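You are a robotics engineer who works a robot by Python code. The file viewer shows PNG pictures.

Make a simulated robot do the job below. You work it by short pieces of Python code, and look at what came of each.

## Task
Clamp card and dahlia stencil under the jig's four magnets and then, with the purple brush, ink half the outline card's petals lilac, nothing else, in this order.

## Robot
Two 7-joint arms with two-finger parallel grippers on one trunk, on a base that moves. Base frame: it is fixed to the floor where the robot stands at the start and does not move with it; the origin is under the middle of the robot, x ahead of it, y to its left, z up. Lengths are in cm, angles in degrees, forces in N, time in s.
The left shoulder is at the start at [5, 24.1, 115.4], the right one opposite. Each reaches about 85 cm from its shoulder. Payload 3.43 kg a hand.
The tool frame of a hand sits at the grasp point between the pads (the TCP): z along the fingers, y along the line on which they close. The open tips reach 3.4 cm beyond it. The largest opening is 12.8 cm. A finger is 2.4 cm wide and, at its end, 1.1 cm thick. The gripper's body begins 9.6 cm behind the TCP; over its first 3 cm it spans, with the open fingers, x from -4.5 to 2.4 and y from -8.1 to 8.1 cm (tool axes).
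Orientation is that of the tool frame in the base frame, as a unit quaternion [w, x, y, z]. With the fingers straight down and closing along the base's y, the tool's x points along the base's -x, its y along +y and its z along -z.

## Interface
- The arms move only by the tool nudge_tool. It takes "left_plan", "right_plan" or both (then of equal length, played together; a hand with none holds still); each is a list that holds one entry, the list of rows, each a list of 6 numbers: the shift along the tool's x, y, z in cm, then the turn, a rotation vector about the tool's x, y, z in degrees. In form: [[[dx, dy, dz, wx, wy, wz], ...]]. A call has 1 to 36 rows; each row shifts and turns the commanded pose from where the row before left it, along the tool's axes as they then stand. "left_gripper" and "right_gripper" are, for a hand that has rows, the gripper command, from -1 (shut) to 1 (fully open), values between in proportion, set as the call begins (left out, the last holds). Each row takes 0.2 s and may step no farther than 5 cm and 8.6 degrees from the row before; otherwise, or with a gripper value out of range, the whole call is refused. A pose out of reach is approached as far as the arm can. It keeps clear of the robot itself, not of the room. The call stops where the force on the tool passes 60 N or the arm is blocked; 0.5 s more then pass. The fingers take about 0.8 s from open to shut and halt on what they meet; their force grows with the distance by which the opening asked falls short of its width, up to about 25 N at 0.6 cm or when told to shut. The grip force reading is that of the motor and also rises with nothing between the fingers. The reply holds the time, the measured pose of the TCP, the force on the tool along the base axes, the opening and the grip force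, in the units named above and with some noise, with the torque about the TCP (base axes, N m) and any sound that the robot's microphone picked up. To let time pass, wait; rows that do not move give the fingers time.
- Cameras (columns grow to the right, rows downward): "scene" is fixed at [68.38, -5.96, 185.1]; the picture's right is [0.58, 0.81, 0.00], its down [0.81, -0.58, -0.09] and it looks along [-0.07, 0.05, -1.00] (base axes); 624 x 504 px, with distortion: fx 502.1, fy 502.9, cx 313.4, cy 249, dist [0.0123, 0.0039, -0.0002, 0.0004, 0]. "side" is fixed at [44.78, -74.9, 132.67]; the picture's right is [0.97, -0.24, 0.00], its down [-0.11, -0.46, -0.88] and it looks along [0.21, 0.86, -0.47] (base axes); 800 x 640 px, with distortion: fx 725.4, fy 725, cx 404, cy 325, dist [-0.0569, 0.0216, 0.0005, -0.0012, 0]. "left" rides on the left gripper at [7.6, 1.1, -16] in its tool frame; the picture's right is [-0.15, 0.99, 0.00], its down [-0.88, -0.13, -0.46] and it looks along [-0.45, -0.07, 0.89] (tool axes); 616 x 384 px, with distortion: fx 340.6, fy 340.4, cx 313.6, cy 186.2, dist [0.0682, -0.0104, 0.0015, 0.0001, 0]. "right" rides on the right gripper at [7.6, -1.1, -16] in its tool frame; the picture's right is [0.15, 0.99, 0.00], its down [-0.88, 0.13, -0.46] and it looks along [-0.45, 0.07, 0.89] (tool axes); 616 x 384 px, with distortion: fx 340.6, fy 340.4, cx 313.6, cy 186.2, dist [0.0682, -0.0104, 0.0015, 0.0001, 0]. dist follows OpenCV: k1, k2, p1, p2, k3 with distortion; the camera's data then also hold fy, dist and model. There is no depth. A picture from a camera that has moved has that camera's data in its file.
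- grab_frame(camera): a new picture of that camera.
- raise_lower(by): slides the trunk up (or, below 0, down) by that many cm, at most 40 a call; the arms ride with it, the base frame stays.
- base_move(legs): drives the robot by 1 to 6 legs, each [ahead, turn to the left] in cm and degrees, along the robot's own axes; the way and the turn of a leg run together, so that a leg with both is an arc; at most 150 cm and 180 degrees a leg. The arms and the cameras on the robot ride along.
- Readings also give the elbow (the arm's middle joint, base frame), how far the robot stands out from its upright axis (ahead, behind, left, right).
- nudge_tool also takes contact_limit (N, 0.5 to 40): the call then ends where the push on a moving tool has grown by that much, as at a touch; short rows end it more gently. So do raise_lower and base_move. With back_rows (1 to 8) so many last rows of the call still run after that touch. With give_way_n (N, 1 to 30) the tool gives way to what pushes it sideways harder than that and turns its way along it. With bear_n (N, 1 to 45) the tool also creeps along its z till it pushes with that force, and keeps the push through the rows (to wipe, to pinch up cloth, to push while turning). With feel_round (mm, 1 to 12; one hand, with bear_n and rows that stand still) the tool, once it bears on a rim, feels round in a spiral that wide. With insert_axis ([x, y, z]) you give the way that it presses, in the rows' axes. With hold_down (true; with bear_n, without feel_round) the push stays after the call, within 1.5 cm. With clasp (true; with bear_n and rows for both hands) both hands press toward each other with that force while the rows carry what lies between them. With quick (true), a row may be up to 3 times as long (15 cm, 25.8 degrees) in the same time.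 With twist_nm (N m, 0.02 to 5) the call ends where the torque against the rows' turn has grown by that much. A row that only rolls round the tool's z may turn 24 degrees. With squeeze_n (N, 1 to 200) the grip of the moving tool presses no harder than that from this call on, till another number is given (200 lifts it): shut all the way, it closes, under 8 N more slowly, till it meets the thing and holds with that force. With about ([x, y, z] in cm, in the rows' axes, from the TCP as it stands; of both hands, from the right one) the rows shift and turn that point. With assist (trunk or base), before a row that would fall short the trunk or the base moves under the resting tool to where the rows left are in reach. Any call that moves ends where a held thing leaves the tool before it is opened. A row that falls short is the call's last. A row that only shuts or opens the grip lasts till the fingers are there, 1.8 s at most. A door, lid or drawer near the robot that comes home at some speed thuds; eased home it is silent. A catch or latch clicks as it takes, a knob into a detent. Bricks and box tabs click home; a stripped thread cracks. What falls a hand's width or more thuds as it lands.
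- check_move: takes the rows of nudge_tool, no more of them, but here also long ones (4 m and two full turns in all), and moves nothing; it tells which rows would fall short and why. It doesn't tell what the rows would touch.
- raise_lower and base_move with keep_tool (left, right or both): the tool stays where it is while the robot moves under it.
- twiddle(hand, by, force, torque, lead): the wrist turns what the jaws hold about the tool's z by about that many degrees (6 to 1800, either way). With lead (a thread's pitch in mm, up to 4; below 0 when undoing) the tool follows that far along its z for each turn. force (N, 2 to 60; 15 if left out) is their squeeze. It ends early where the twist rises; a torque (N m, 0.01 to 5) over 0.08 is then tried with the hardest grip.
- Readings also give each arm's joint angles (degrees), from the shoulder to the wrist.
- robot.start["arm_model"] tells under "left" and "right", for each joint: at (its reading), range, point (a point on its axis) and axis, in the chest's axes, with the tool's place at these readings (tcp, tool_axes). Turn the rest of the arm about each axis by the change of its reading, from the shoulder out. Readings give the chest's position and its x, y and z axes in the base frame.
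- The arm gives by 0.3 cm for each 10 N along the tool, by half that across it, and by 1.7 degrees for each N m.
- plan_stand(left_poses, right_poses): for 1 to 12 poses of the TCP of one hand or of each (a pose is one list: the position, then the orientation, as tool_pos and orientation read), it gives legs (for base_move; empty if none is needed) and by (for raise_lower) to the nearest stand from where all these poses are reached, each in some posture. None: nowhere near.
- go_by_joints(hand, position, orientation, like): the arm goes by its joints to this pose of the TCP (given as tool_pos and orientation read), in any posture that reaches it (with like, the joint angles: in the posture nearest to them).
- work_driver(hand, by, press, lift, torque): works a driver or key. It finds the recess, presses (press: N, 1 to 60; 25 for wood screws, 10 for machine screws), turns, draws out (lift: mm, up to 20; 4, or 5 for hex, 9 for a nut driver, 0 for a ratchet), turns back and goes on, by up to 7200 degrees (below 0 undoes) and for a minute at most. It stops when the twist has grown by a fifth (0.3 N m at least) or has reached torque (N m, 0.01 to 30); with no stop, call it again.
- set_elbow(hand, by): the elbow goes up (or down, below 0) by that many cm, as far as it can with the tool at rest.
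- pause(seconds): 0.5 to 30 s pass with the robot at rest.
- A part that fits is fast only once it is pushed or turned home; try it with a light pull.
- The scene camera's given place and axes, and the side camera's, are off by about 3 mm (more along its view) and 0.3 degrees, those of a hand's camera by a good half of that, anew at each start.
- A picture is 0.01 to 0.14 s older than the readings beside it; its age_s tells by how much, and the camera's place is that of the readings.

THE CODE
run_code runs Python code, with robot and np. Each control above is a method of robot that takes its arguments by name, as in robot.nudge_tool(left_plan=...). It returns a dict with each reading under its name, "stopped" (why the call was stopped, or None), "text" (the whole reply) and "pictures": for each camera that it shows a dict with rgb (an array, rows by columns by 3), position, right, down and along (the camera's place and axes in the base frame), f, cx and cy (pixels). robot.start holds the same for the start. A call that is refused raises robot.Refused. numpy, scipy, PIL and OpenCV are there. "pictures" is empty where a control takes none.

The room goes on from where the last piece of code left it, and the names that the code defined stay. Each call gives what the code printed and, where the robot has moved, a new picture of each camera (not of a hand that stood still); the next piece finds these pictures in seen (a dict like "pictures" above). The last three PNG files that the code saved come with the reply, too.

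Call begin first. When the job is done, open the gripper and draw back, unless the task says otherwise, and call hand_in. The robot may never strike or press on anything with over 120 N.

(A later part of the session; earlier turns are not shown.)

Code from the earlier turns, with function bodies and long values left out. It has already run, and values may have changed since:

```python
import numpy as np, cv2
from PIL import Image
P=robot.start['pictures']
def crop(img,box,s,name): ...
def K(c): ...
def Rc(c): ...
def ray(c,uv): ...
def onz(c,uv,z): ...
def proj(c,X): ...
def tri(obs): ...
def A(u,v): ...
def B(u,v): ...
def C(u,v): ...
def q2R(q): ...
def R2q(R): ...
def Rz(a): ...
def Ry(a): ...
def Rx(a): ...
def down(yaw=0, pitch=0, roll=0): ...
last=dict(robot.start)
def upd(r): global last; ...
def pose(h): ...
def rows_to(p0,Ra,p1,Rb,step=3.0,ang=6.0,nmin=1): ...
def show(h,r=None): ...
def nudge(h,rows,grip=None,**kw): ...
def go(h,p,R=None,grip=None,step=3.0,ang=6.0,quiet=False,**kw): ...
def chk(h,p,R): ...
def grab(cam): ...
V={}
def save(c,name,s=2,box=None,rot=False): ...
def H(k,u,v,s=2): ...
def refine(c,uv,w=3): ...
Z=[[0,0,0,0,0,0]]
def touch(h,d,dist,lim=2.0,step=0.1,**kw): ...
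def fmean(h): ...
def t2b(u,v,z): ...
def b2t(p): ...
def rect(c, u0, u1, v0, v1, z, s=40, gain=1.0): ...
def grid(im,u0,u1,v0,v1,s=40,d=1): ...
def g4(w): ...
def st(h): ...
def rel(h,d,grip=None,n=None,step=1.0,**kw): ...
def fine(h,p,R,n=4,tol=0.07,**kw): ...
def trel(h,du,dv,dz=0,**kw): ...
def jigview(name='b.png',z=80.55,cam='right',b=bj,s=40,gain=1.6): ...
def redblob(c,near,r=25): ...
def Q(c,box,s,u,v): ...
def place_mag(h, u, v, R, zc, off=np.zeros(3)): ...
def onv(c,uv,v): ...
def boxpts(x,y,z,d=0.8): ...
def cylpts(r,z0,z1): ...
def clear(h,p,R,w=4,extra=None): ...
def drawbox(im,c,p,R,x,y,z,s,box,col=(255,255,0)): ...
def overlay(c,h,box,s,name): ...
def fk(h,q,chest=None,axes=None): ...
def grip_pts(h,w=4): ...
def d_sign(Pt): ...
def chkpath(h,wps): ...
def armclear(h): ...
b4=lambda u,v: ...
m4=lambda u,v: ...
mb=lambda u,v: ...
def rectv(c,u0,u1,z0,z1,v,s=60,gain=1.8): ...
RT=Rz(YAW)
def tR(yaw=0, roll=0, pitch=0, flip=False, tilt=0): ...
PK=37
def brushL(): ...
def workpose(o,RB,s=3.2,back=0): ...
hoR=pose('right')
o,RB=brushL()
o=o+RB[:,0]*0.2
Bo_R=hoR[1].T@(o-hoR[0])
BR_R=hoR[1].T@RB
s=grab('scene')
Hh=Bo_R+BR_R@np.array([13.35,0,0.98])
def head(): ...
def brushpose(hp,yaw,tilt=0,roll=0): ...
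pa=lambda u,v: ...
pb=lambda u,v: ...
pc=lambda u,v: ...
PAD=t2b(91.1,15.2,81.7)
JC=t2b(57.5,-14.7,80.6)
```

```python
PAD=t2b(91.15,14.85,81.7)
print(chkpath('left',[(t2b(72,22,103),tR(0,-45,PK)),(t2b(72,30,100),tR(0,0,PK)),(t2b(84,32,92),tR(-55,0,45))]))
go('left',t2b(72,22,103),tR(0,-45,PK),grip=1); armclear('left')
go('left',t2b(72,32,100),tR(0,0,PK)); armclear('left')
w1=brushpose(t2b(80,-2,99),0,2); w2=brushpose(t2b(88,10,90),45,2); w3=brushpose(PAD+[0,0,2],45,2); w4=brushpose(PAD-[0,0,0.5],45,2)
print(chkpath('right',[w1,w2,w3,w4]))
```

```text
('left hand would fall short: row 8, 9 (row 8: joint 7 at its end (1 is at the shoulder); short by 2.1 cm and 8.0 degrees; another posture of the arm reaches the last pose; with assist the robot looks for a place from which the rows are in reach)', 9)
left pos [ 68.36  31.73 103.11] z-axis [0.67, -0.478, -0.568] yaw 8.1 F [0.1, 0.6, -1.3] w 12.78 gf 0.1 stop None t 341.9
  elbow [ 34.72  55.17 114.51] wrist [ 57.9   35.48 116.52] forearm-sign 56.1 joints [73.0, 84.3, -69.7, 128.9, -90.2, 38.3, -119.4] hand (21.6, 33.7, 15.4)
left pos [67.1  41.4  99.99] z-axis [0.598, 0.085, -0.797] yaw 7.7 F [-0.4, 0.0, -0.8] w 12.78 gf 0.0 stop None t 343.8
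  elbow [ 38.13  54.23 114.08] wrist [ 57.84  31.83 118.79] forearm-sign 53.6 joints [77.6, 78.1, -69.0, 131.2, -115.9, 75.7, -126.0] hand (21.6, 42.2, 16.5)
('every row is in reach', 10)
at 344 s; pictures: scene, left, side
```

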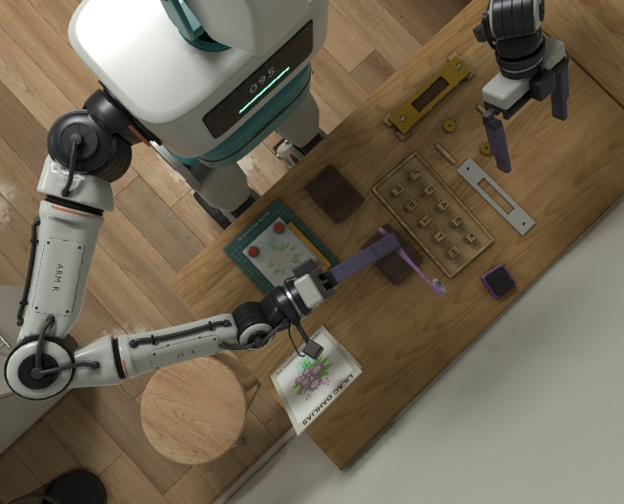

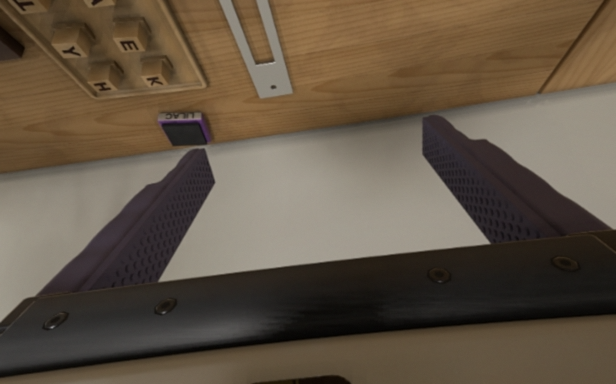

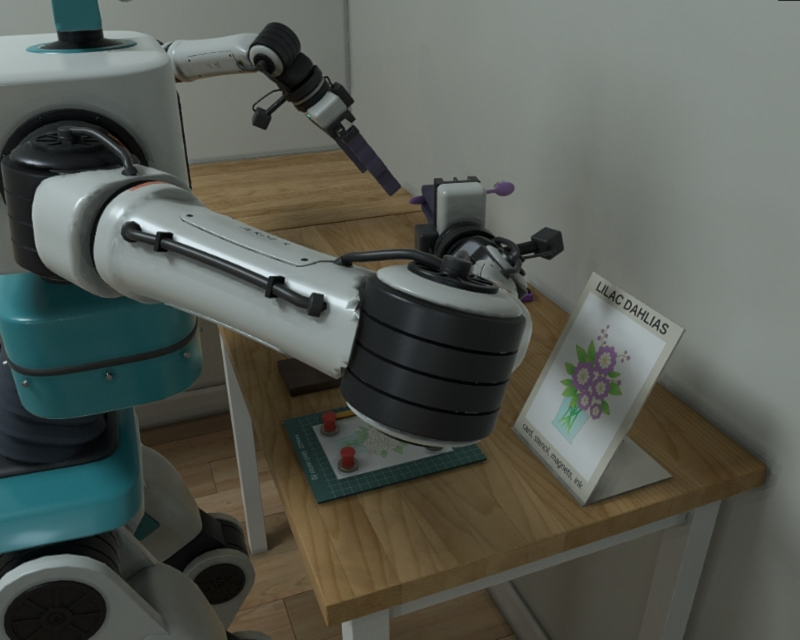

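```python
print(chk('left',t2b(85,27,89),tR(-30,0,45)))
go('left',t2b(85,27,89),tR(-30,0,45)); armclear('left')
go('right',*w1,step=2.5); armclear('right')
go('right',*w2,step=2.5); armclear('right')
p,R=brushpose(PAD+[0,0,1.5],45,2)
go('right',p,R,step=1.5,contact_limit=4); fine('right',p,R); armclear('right'); print(b2t(head()))
def lview(name,X,s=8,w=60,h=45,cam='left',gain=1.5,rot=True):
    c=grab(cam); q=proj(c,X)[0].astype(int)
    x0=int(np.clip(q[0]-w,0,c['rgb'].shape[1]-2*w)); y0=int(np.clip(q[1]-h,0,c['rgb'].shape[0]-2*h))
    im=Image.fromarray(np.clip(c['rgb'][y0:y0+2*h,x0:x0+2*w]*gain,0,255).astype(np.uint8)).resize((2*w*s,2*h*s),Image.LANCZOS)
    if rot: im=im.rotate(180)
    im.save(name); return c
V['pad0']=lview('a.png',PAD)
lview('b.png',PAD,cam='side',rot=False);
```

```text
every row is in reach
left pos [80.42 38.31 89.  ] z-axis [0.653, -0.277, -0.705] yaw -22.5 F [-0.1, -0.6, 0.8] w 12.78 gf 0.1 stop None t 345.5
  elbow [ 44.74  51.04 109.8 ] wrist [ 70.49  35.61 105.63] forearm-sign 50.2 joints [69.0, 62.8, -80.0, 98.3, -106.0, 37.7, -172.0] hand (5.2, 37.1, 5.7)
right pos [ 68.78   7.32 103.1 ] z-axis [0.166, 0.033, -0.986] yaw -172.2 F [-0.1, 1.3, -0.4] w 1.01 gf 24.7 stop None t 348.8
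  elbow [ 46.95 -21.2  141.44] wrist [ 65.16  -2.33 126.36] forearm-sign 30.4 joints [150.3, -2.9, -141.0, 99.3, -28.1, 50.1, 52.5] hand (20.0, 17.1, 19.5)
right pos [79.44 13.22 93.92] z-axis [0.098, 0.138, -0.986] yaw -126.6 F [0.2, 0.5, 0.0] w 1.01 gf 24.2 stop None t 350.9
  elbow [ 59.33 -22.42 126.27] wrist [ 77.77  -0.61 117.18] forearm-sign 19.4 joints [113.3, 0.3, -125.9, 67.5, -53.6, 60.1, 7.8] hand (10.1, 12.8, 10.4)
right pos [82.02 18.49 87.19] z-axis [0.097, 0.137, -0.986] yaw -127.3 F [-0.4, -0.6, 0.6] w 1.01 gf 24.4 stop None t 355.1
right pos [81.86 18.53 87.12] z-axis [0.095, 0.136, -0.986] yaw -126.9 F [0.7, -0.1, -1.0] w 1.01 gf 24.5 stop None t 357.0
  table coords [83.62  7.25 87.12]
  elbow [ 60.36 -16.12 118.46] wrist [ 80.97   4.36 110.39] forearm-sign 16.2 joints [97.8, -11.7, -123.9, 43.2, -57.7, 63.1, 2.3] hand (6.9, 17.1, 3.6)
[91.14 14.94 83.06]
at 357 s; pictures: scene, right, left, side, a.png, b.png
```

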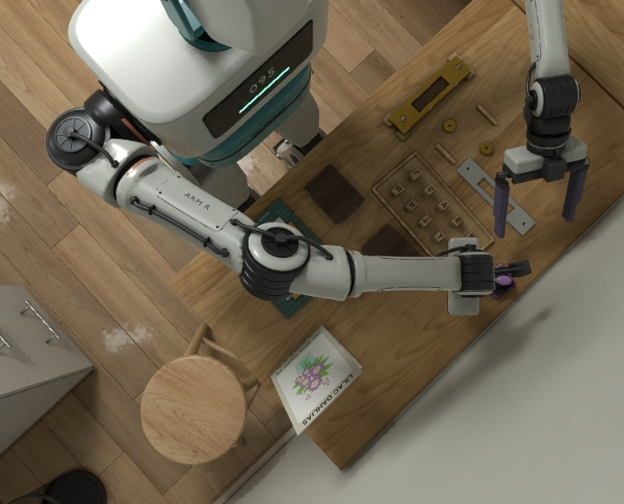

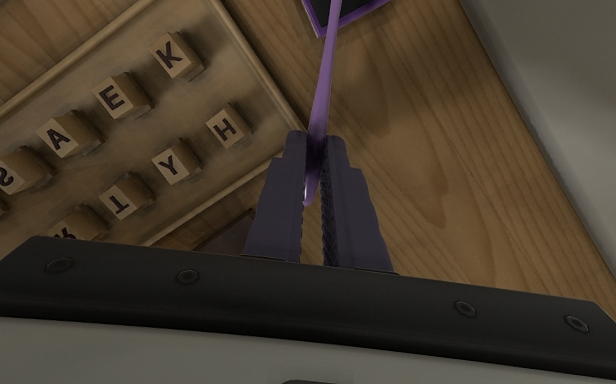

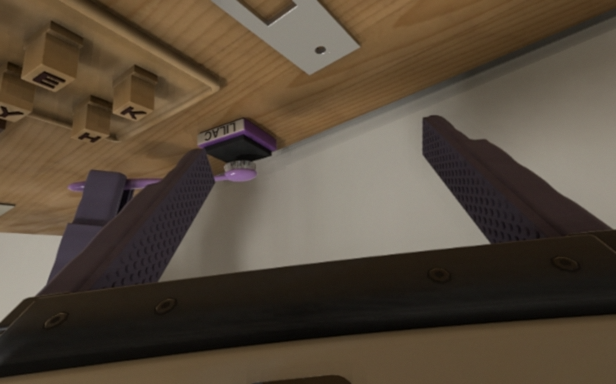

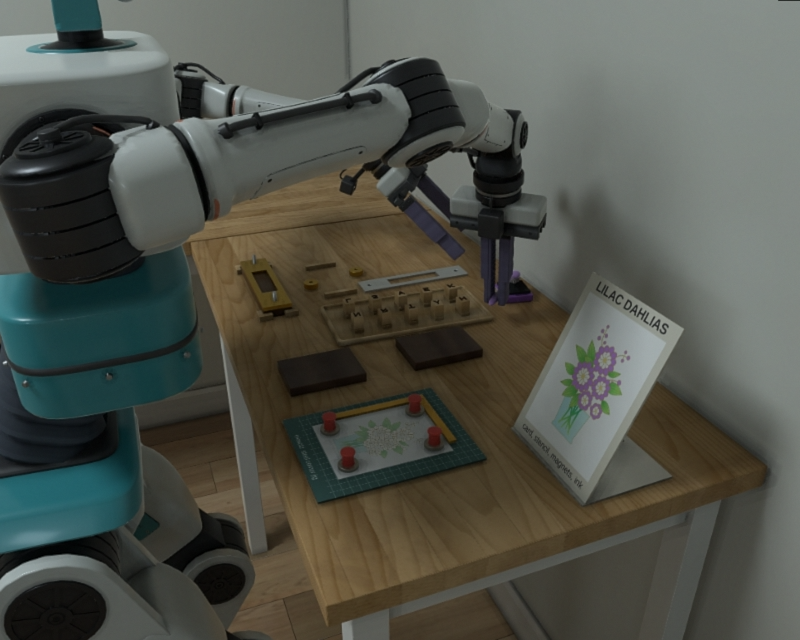

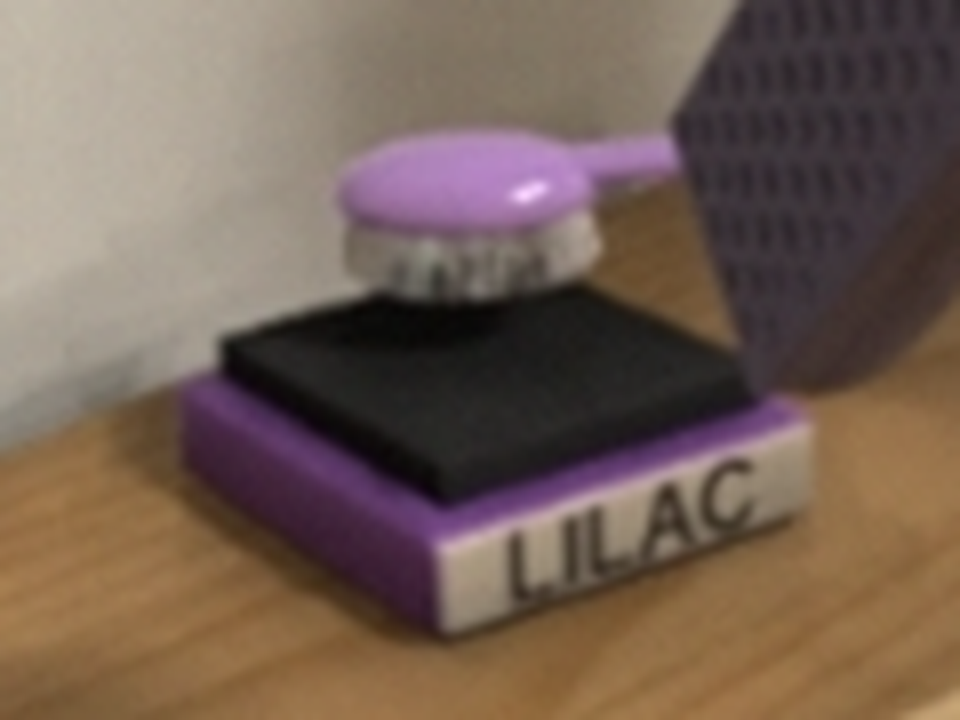

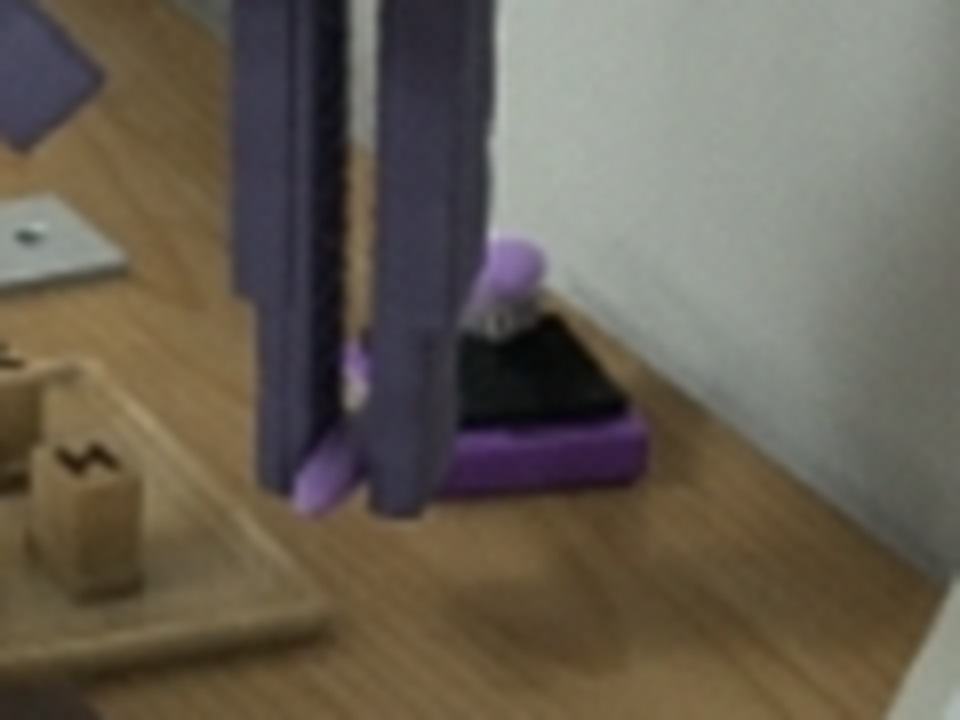

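```python
def tq_force():
    # force on the head from the torque about the TCP
    p,R=pose('right'); r_=(R@Hh)/100; ax=np.cross(r_,[0,0,1.]); return float(np.array(last['right_ft_torque'])@ax/(ax@ax))
def zstep(dz,still=3):
    p,R=pose('right'); v=R.T@np.array([0,0,dz])
    r=nudge('right',[[*map(float,v),0,0,0]]+Z*still)
    return r
def rep(tag=''):
    print(tag,'head',b2t(head()),'Fmean',last.get('right_mean force'),'Ftq %.2f'%tq_force(),'w',last['right_gripper_width'],last['stopped'] or '')
zstep(0);rep();zstep(-0.5);rep();zstep(-0.4);rep()
for i in range(10):
    zstep(-0.1);rep(i)
    if last['right_mean force'][2]>1.6: break
V['pad1']=lview('a.png',PAD)
```

```text
head [91.13 14.95 83.05] Fmean [0.14, 0.44, -0.09] Ftq 0.00 w 1.01 
 head [91.13 14.81 82.59] Fmean [0.18, 0.03, 0.0] Ftq -0.15 w 1.01 
 head [91.18 14.91 82.24] Fmean [0.07, -0.13, 0.46] Ftq 0.30 w 1.01 
0 head [91.21 14.94 82.23] Fmean [-0.38, 0.08, 1.3] Ftq 1.75 w 1.01 
1 head [91.28 14.78 82.26] Fmean [0.46, -0.3, 2.69] Ftq 2.85 w 1.01
at 362 s; pictures: scene, right, side, a.png
```

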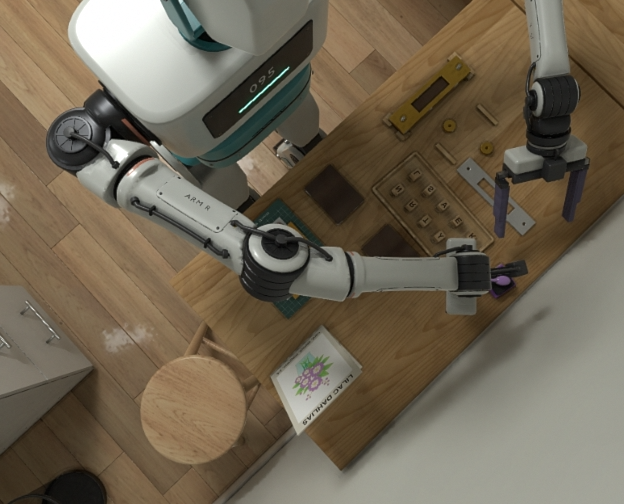

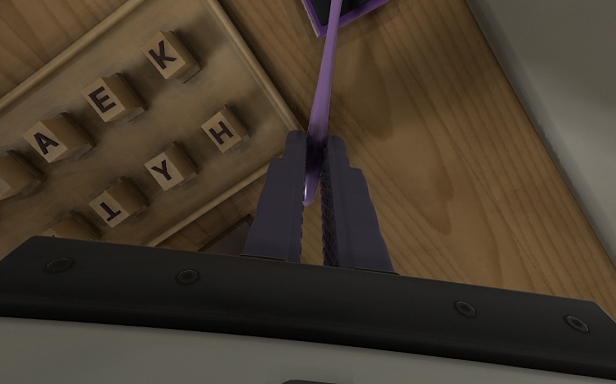

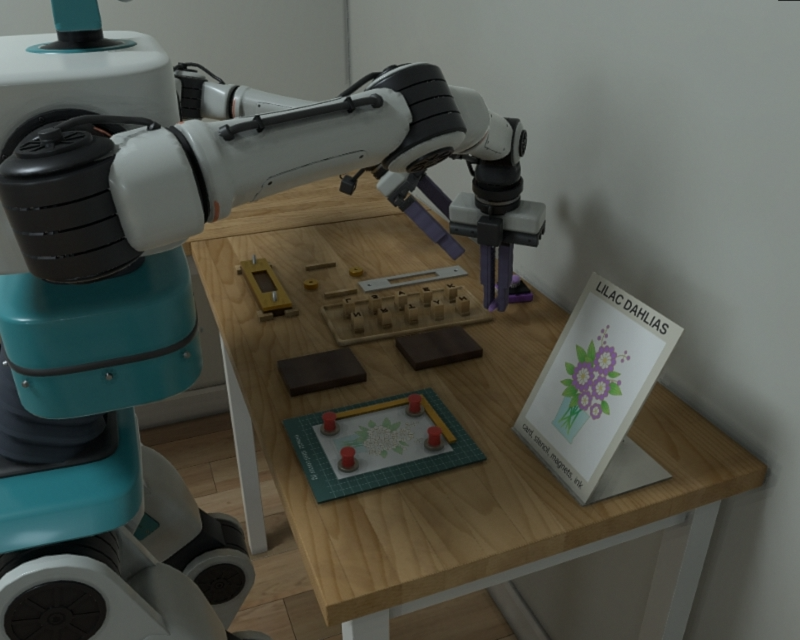

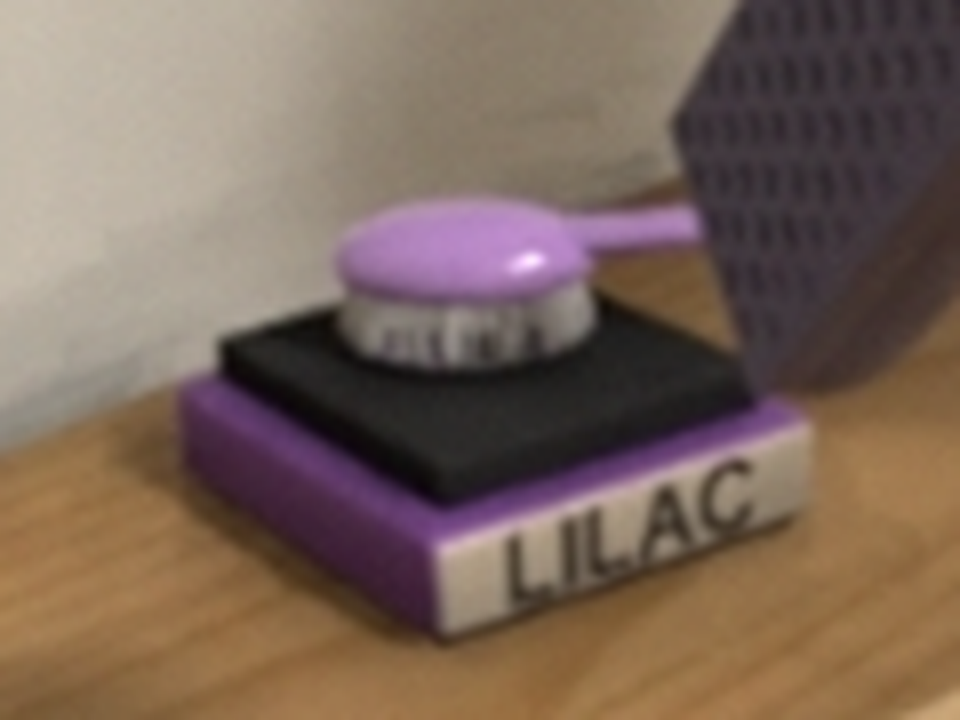

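```python
def path_rows(pts,start=None):
    # pts: successive offsets (table u,v,z) from the present pose
    p,R=pose('right'); rows=[]; prev=np.zeros(3)
    for q in pts:
        q=np.array(q,float); d=q-prev; prev=q
        rows.append([*map(float,R.T@t2b(*d)),0,0,0])
    return rows
def circ(r,n=8,turns=1):
    return [(r*np.cos(a),r*np.sin(a),0) for a in np.linspace(0,2*np.pi*turns,n*turns+1)]
zstep(0.05);rep()
r=nudge('right',path_rows(circ(0.4,8,2)+[(0,0,0)]*3));rep();print(r['right_force'])
V['pad2']=lview('a.png',PAD)
zstep(1.5);rep()
V['pad3']=lview('b.png',PAD)
```

```text
head [91.27 14.81 82.26] Fmean [0.24, -0.34, 1.74] Ftq 1.17 w 1.01 
 head [91.32 14.73 82.21] Fmean [-0.06, -0.51, 0.73] Ftq 0.63 w 1.01 
[0.9, 0.2, 0.1]
 head [91.34 14.77 83.69] Fmean [0.14, -0.32, 0.27] Ftq -0.17 w 1.01
at 367 s; pictures: scene, right, side, a.png, b.png
```

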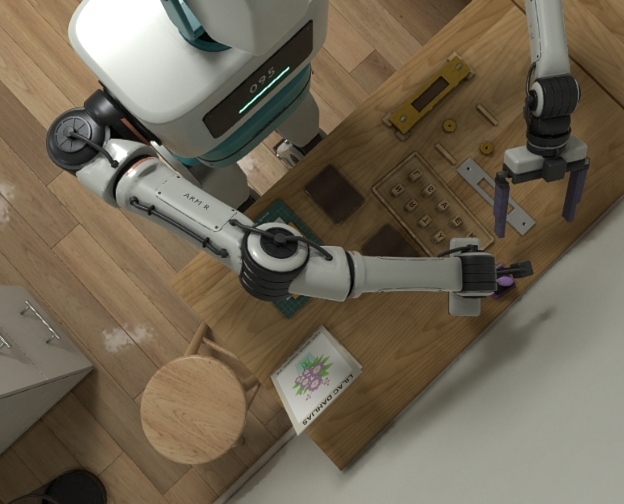

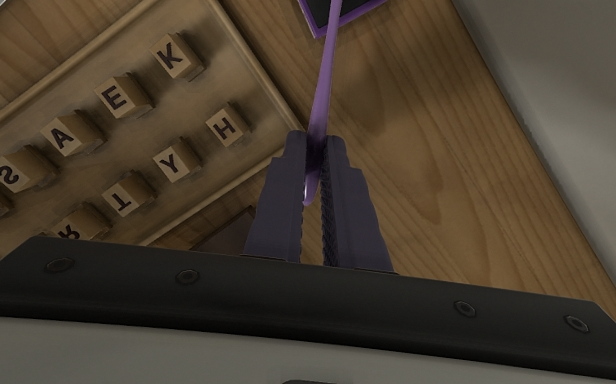

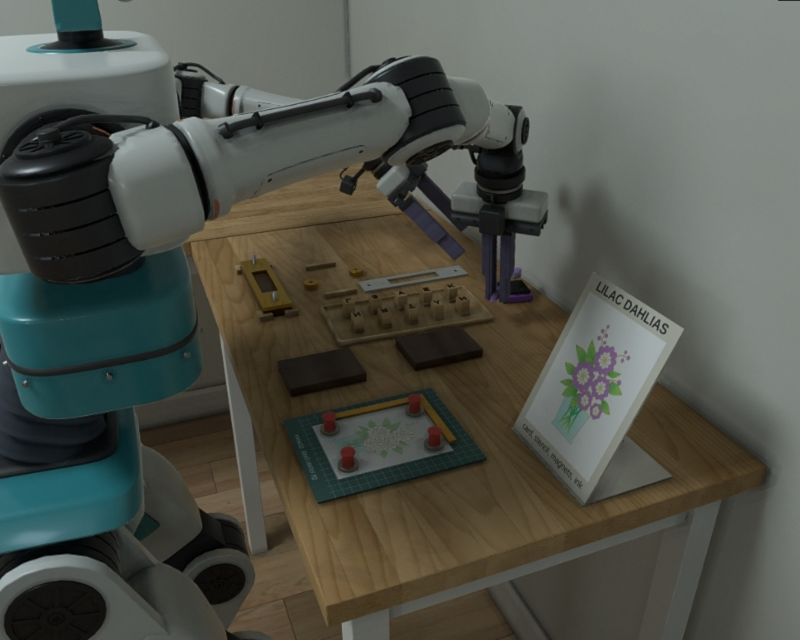

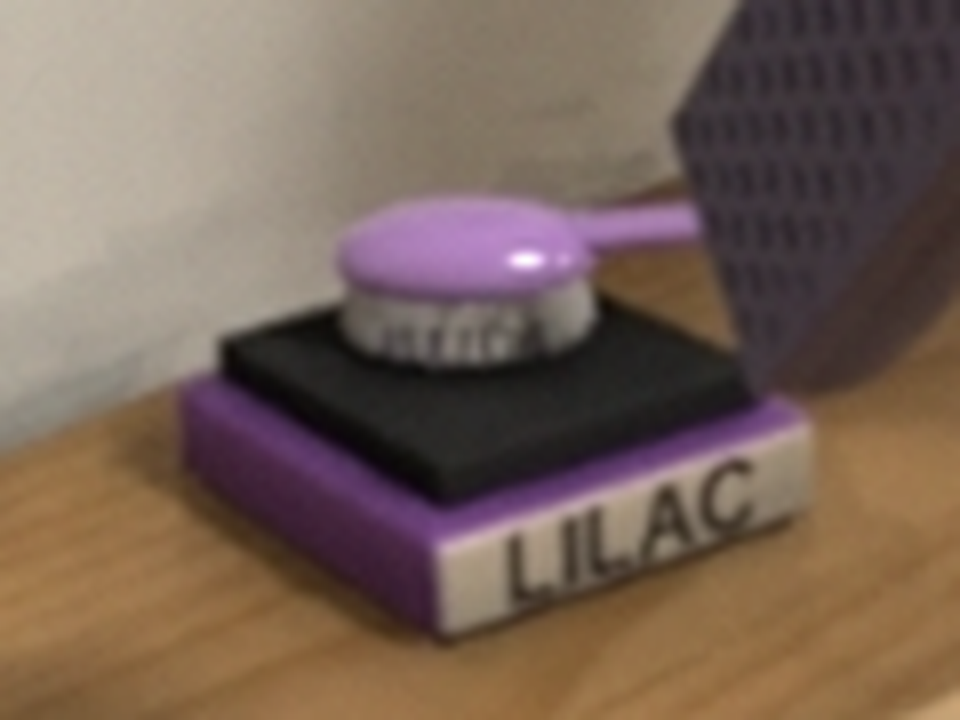

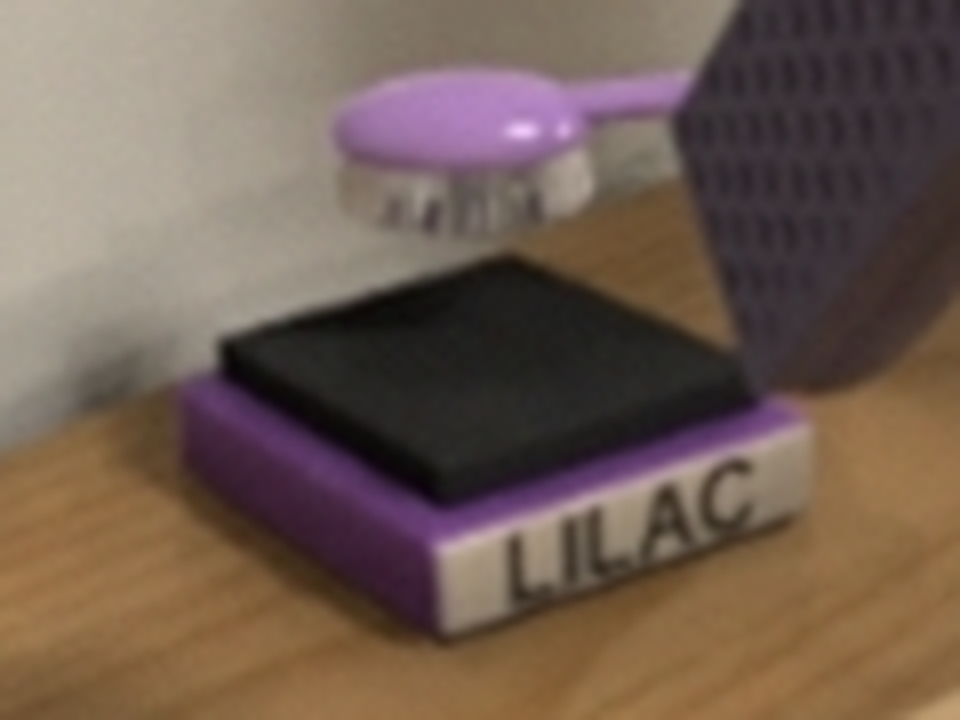

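```python
BY=85; BT=2
wa=brushpose(t2b(87,10,88),45,BT); wb=brushpose(t2b(70,-5,90),65,BT); wc=brushpose(t2b(57.1,-13.6,86),BY,BT)
print(chkpath('right',[wa,wb,wc,brushpose(t2b(55.3,-17,81),BY,BT),brushpose(t2b(55.3,-13,81),BY,BT),brushpose(t2b(60.5,-15,81),BY,BT)]))
go('right',*wa,step=2.5);go('right',*wb,step=3); go('right',*wc,step=2.5); armclear('right')
for cand in [(t2b(64,2,90),tR(-110,0,40)),(t2b(57,2,90),tR(-90,0,40)),(t2b(54,-1,90),tR(-70,0,40))]:
    print(chkpath('left',[(t2b(70,22,96),tR(-20,0,35)),cand]))
```

```text
('every row is in reach', 9)
right pos [78.19 13.1  91.99] z-axis [0.097, 0.137, -0.986] yaw -127.0 F [0.3, -0.4, -0.5] w 1.01 gf 24.4 stop None t 368.7
right pos [66.9  -5.72 93.93] z-axis [0.047, 0.158, -0.986] yaw -107.1 F [-0.6, 0.5, 0.6] w 1.01 gf 24.3 stop None t 370.7
right pos [ 59.12 -16.38  90.15] z-axis [-0.01, 0.172, -0.985] yaw -87.1 F [0.4, 0.6, 0.3] w 1.01 gf 24.4 stop None t 372.3
  elbow [ 40.3  -53.1  118.92] wrist [ 56.03 -28.3  113.4 ] forearm-sign 24.6 joints [118.6, 73.2, -125.8, 137.0, -86.2, 69.6, -24.8] hand (33.8, 15.3, 6.6)
('left hand would fall short: row 5, 6, 7 (row 5: joint 7 at its end (1 is at the shoulder); short by 4.0 cm and 17.0 degrees; another posture of the arm reaches the last pose; with assist the robot looks for a place from which the rows are in reach)', 7)
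('left hand would fall short: row 6 (row 6: joint 3, 7 at its end (1 is at the shoulder); short by 0.9 cm and 3.0 degrees; another posture of the arm reaches the last pose; with assist the robot looks for a place from which the rows are in reach)', 6)
('left hand would fall short: row 4, 5 (row 4: joint 4 at its end (1 is at the shoulder); short by 4.9 cm and 8.0 degrees; another posture of the arm reaches the last pose; with assist the robot looks for a place from which the rows are in reach)', 5)
at 372 s; pictures: scene, right, side
```

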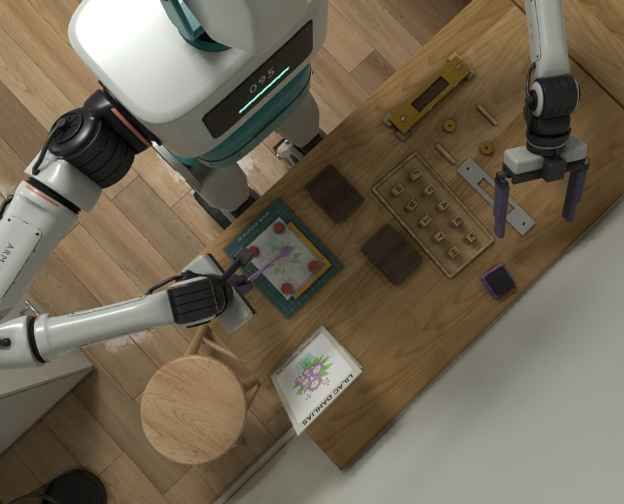

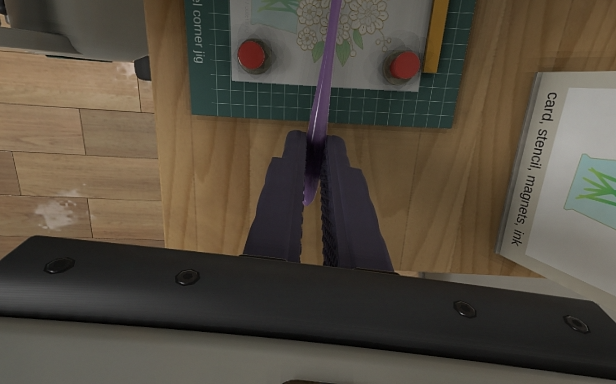

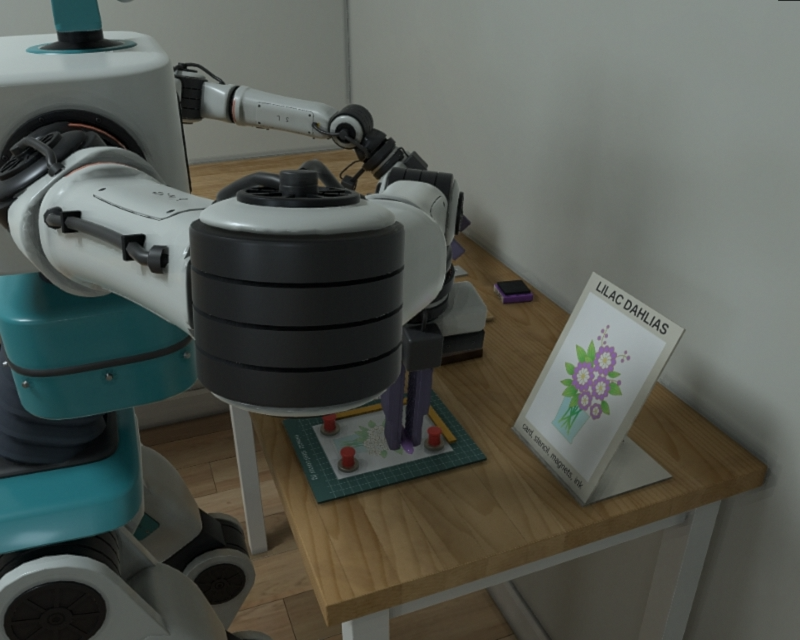

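```python
for cand in [(t2b(57,-4,87),tR(-45,0,20)),(t2b(58,-3,87),tR(-70,0,25)),(t2b(58,-3,87),tR(-90,0,25)),(t2b(58,-3,87),tR(0,0,0))]:
    print(chkpath('left',[(t2b(72,22,96),tR(-10,0,25)),(t2b(62,5,93),tR(-30,0,20)),cand]))
    cp=cand[0]+cand[1]@np.array([7.6,1.1,-16]); print('  cam',b2t(cp),np.linalg.norm(cp-JC))
```

```text
('every row is in reach', 6)
  cam [48.86  5.7  99.44] 29.077657291622057
('every row is in reach', 7)
  cam [54.37 10.2  98.29] 30.706380206589596
('every row is in reach', 8)
  cam [59.1  10.65 98.29] 30.952796066353784
('every row is in reach', 6)
  cam [ 50.4  -1.9 103. ] 26.75836317864006
at 372 s; pictures: scene, side
```

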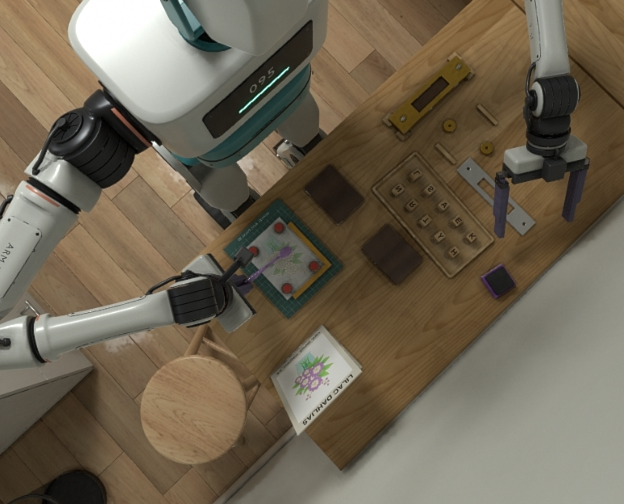

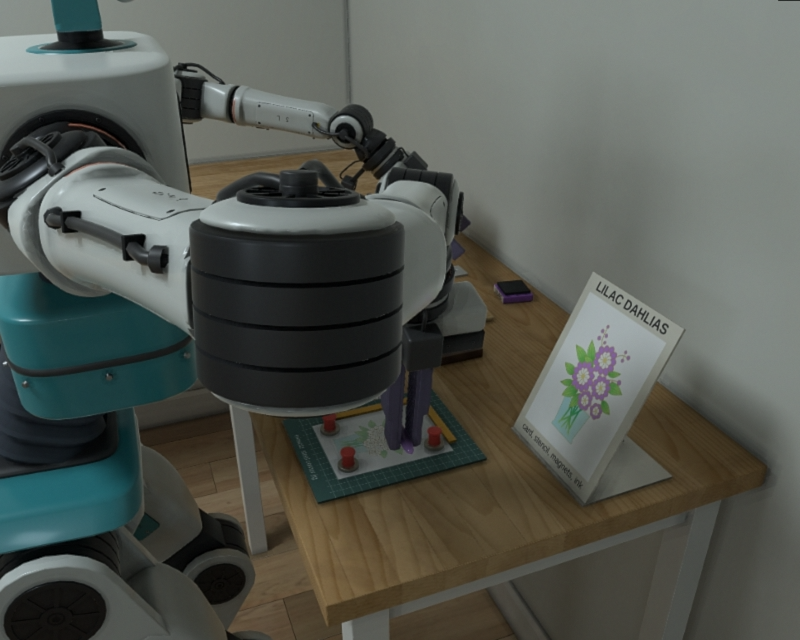

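```python
OBS=(t2b(57,-5.5,88),tR(-90,0,20))
print(chkpath('left',[(t2b(72,22,96),tR(-10,0,25)),(t2b(62,5,93),tR(-45,0,20)),OBS]))
go('left',t2b(72,22,96),tR(-10,0,25)); go('left',t2b(62,5,93),tR(-45,0,20)); go('left',*OBS,step=2); armclear('left')
p,R=brushpose(t2b(57.1,-13.6,82.2),BY,BT)
go('right',p,R,step=1,contact_limit=3); fine('right',p,R); rep()
FC=t2b(57.7,-14.7,80.8)
V['j0']=lview('a.png',FC,s=7,w=70,h=55)
zstep(-0.6);rep()
for i in range(10):
    zstep(-0.1);rep(i)
    if last['right_mean force'][2]>1.0: break
V['j1']=lview('b.png',FC,s=7,w=70,h=55)
```

```text
('every row is in reach', 7)
left pos [68.45 31.57 96.09] z-axis [0.424, -0.007, -0.906] yaw -1.9 F [-0.4, -0.2, 0.4] w 12.78 gf 0.0 stop None t 373.9
left pos [60.82 13.16 93.12] z-axis [0.268, -0.208, -0.941] yaw -37.5 F [0.2, -0.4, -0.6] w 12.78 gf 0.1 stop None t 375.8
left pos [56.84  2.37 88.14] z-axis [0.05, -0.341, -0.939] yaw -82.1 F [0.0, -0.3, 0.3] w 12.78 gf 0.0 stop None t 377.9
  elbow [ 59.46  32.54 108.89] wrist [ 56.56   2.77 110.29] forearm-sign 29.6 joints [78.1, 19.0, -88.4, 119.0, -104.5, 73.6, -170.3] hand (32.0, 14.0, 4.5)
right pos [ 59.01 -16.56  86.16] z-axis [-0.015, 0.167, -0.986] yaw -86.7 F [-0.4, 0.7, -0.3] w 1.01 gf 24.4 stop None t 379.9
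right pos [ 59.16 -16.45  86.18] z-axis [-0.016, 0.169, -0.986] yaw -86.7 F [-0.5, 0.7, 0.2] w 1.01 gf 25.0 stop None t 381.5
  table coords [ 56.38 -24.33  86.18]
 head [ 57.17 -13.58  82.16] Fmean [0.14, -0.32, 0.27] Ftq -0.08 w 1.01 
 head [ 57.05 -13.61  81.42] Fmean [-0.41, -0.34, -0.26] Ftq 0.09 w 1.01 
0 head [ 57.17 -13.61  81.49] Fmean [-0.07, -0.2, 0.19] Ftq -0.30 w 1.01 
1 head [ 57.03 -13.54  81.46] Fmean [-0.08, 0.04, -0.3] Ftq -0.38 w 1.01 
2 head [ 57.12 -13.56  81.27] Fmean [0.08, -0.42, 0.14] Ftq 0.09 w 1.01 
3 head [ 57.1  -13.5   81.11] Fmean [0.09, 0.04, 0.17] Ftq -0.01 w 1.01 
4 head [ 57.06 -13.46  80.99] Fmean [-0.27, -0.07, -0.02] Ftq -0.36 w 1.01 
5 head [ 57.07 -13.52  80.98] Fmean [0.08, -0.04, -0.17] Ftq -0.09 w 1.01 
6 head [ 57.07 -13.53  80.77] Fmean [0.14, 0.04, -0.19] Ftq -0.28 w 1.01 
7 head [ 57.05 -13.63  80.68] Fmean [0.2, -0.37, 0.05] Ftq 0.18 w 1.01 
8 head [ 57.1  -13.5   80.69] Fmean [0.13, -0.3, 0.41] Ftq 0.47 w 1.01 
9 head [ 57.09 -13.68  80.57] Fmean [0.0, 0.26, 0.86] Ftq 1.22 w 1.01
at 391 s; pictures: scene, right, left, side, a.png, b.png
```

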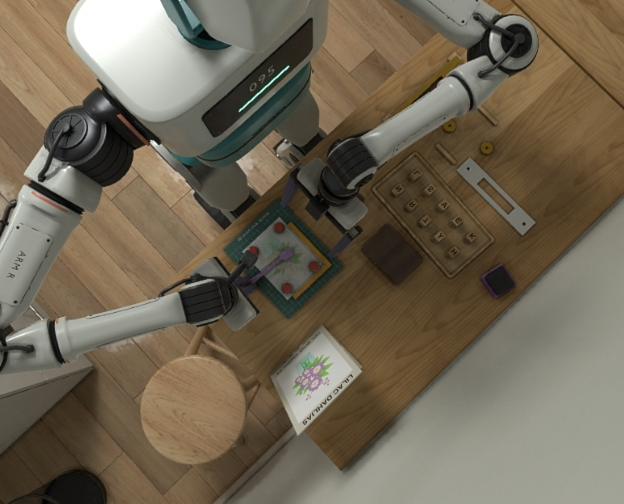

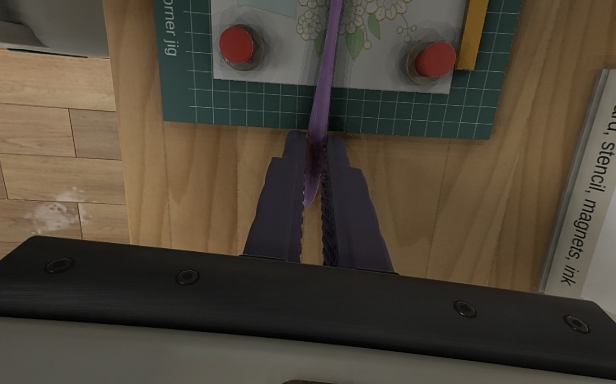

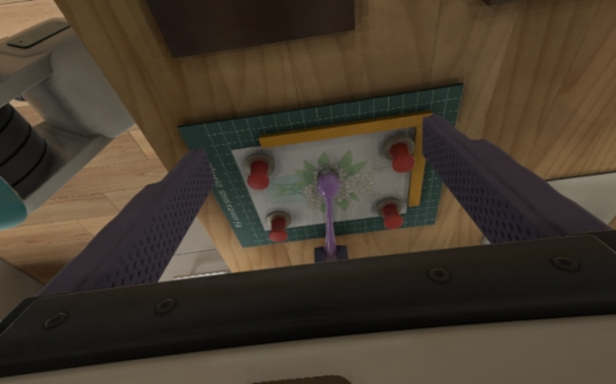

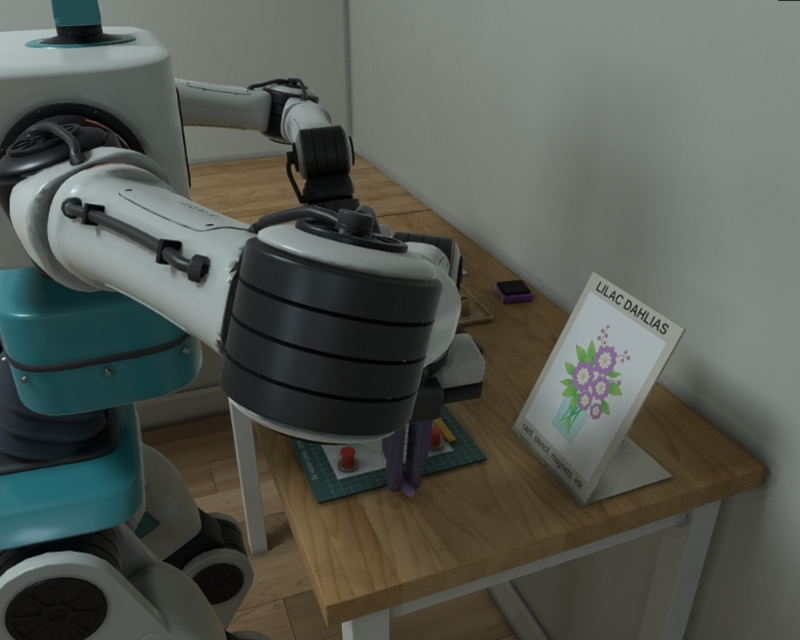

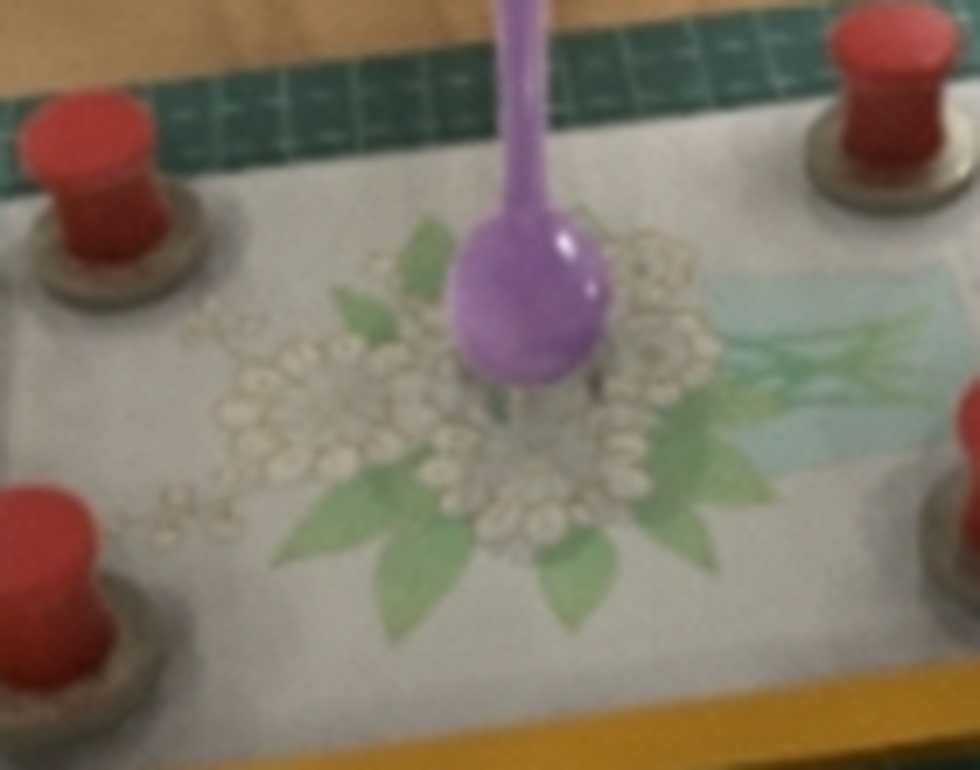

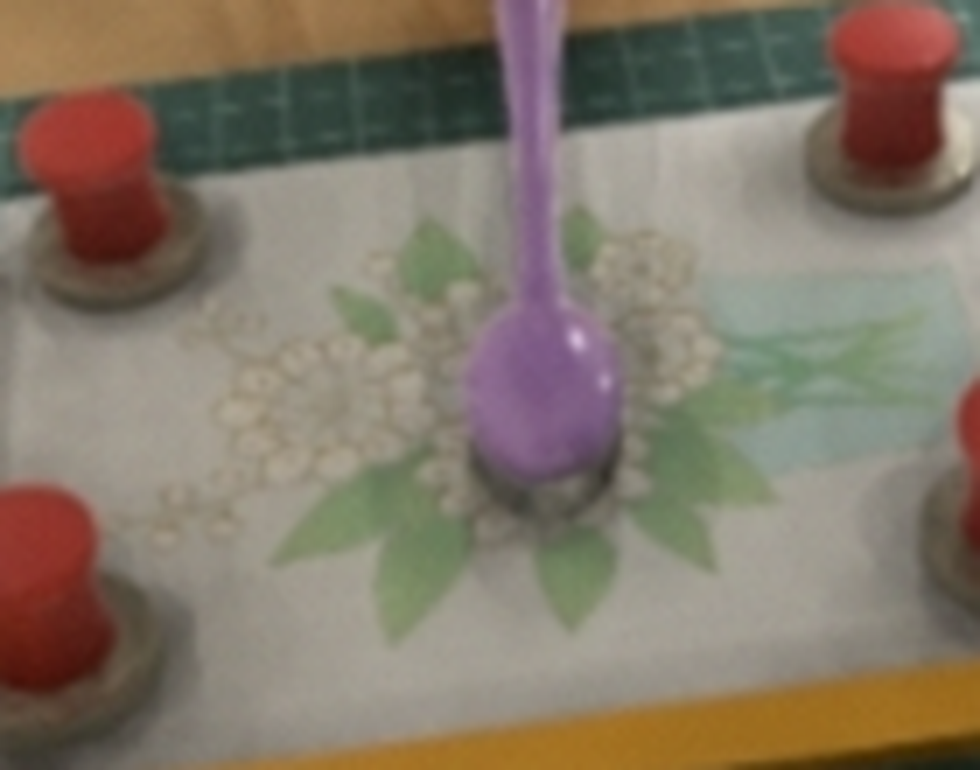

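```python
zstep(-0.06);rep()
r=nudge('right',path_rows(circ(0.45,8,3)+[(0,0,0)]*3));rep()
def inspect(name='a.png',dv=8.5,du=3.5,z=85.0,s=110,b=(54,63,-19,-11)):
    p,R=pose('right')
    if head()[2]<z-0.3: rel('right',[0,0,z-head()[2]],step=1.0)
    p,R=brushpose(t2b(57.7-du,-14.7+dv,z),BY,BT)
    go('right',p,R,step=2,quiet=True)
    c=grab('right'); Image.fromarray(grid(rect(c,*b,80.6,s=s,gain=1.5),*b,s=s)).save(name); return c
rel('right',[0,0,3.0],step=0.7)
V['j2']=lview('b.png',FC,s=7,w=70,h=55)
```

```text
head [ 57.09 -13.66  80.56] Fmean [-0.14, -0.67, 2.17] Ftq 1.57 w 1.01 
 head [ 57.05 -13.47  80.45] Fmean [-0.15, -0.11, 0.47] Ftq 0.47 w 1.01 
right pos [ 59.16 -16.61  87.3 ] z-axis [-0.015, 0.17, -0.985] yaw -86.7 F [0.3, 0.3, 1.1] w 1.01 gf 24.7 stop None t 399.3
at 399 s; pictures: scene, right, side, b.png
```

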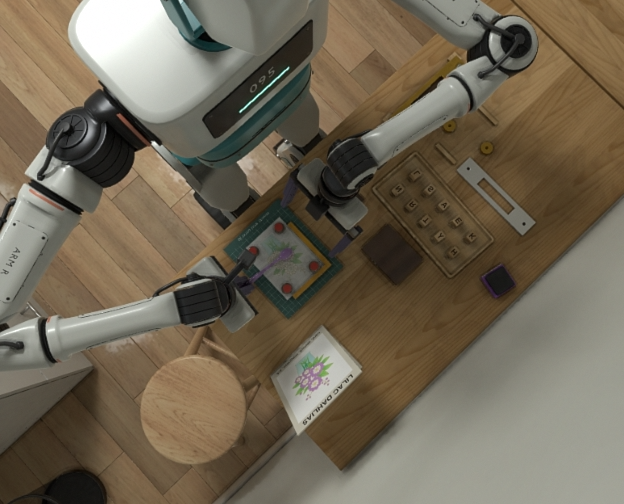

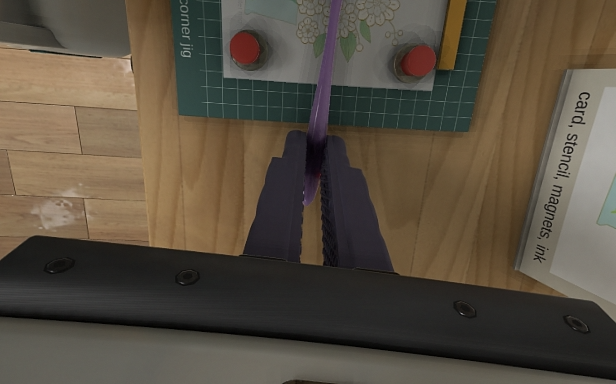

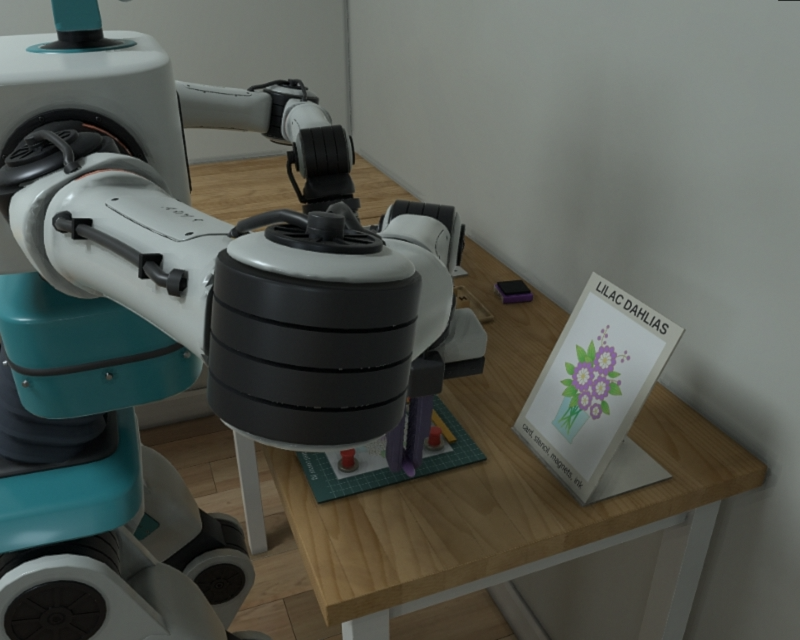

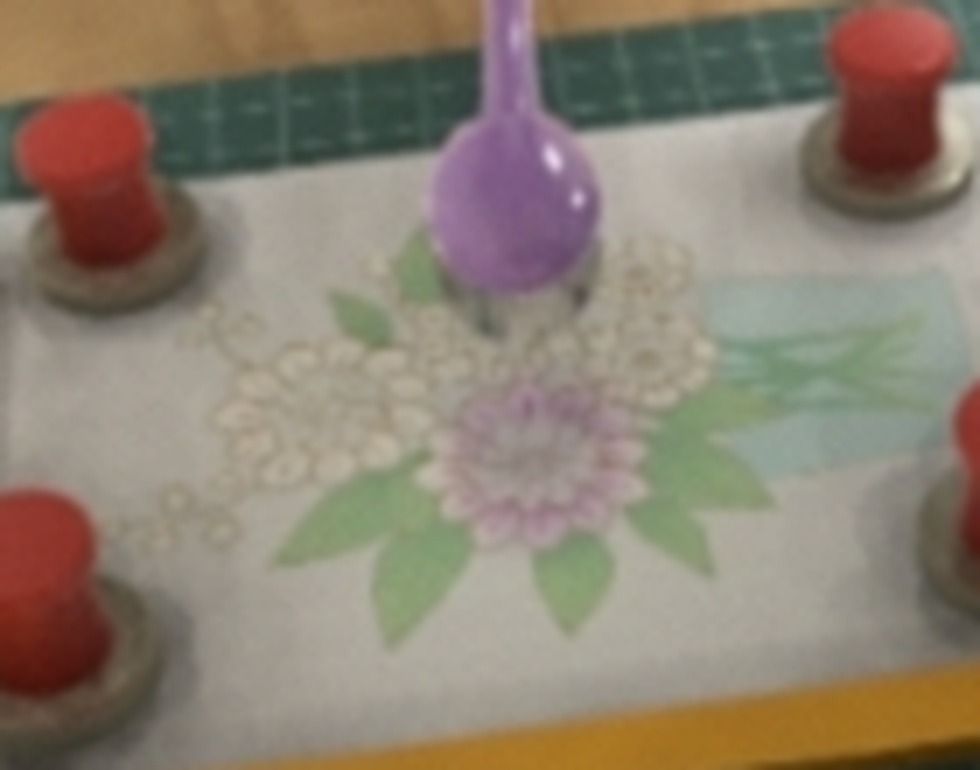

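```python
go('left',t2b(60,10,95),tR(-45,0,20)); go('left',t2b(58,34,100),tR(0,0,15)); armclear('left')
V['i1']=inspect()
```

```text
left pos [58.12 18.4  94.82] z-axis [0.275, -0.213, -0.938] yaw -37.3 F [-0.6, -0.7, 0.5] w 12.78 gf 0.0 stop None t 401.3
left pos [53.01 41.4  99.94] z-axis [0.25, 0.033, -0.968] yaw 7.7 F [-0.7, 0.4, 0.5] w 12.78 gf 0.1 stop None t 403.6
  elbow [ 32.25  55.14 116.15] wrist [ 52.18  33.86 122.78] forearm-sign 59.2 joints [86.0, 89.6, -67.3, 138.9, -87.0, 92.7, -130.8] hand (36.5, 47.6, 16.3)
right pos [ 58.93 -16.51  89.04] z-axis [-0.015, 0.17, -0.985] yaw -86.7 F [-0.2, 0.0, 0.0] w 1.01 gf 25.3 stop None t 404.3
at 406 s; pictures: scene, right, left, side, a.png
```

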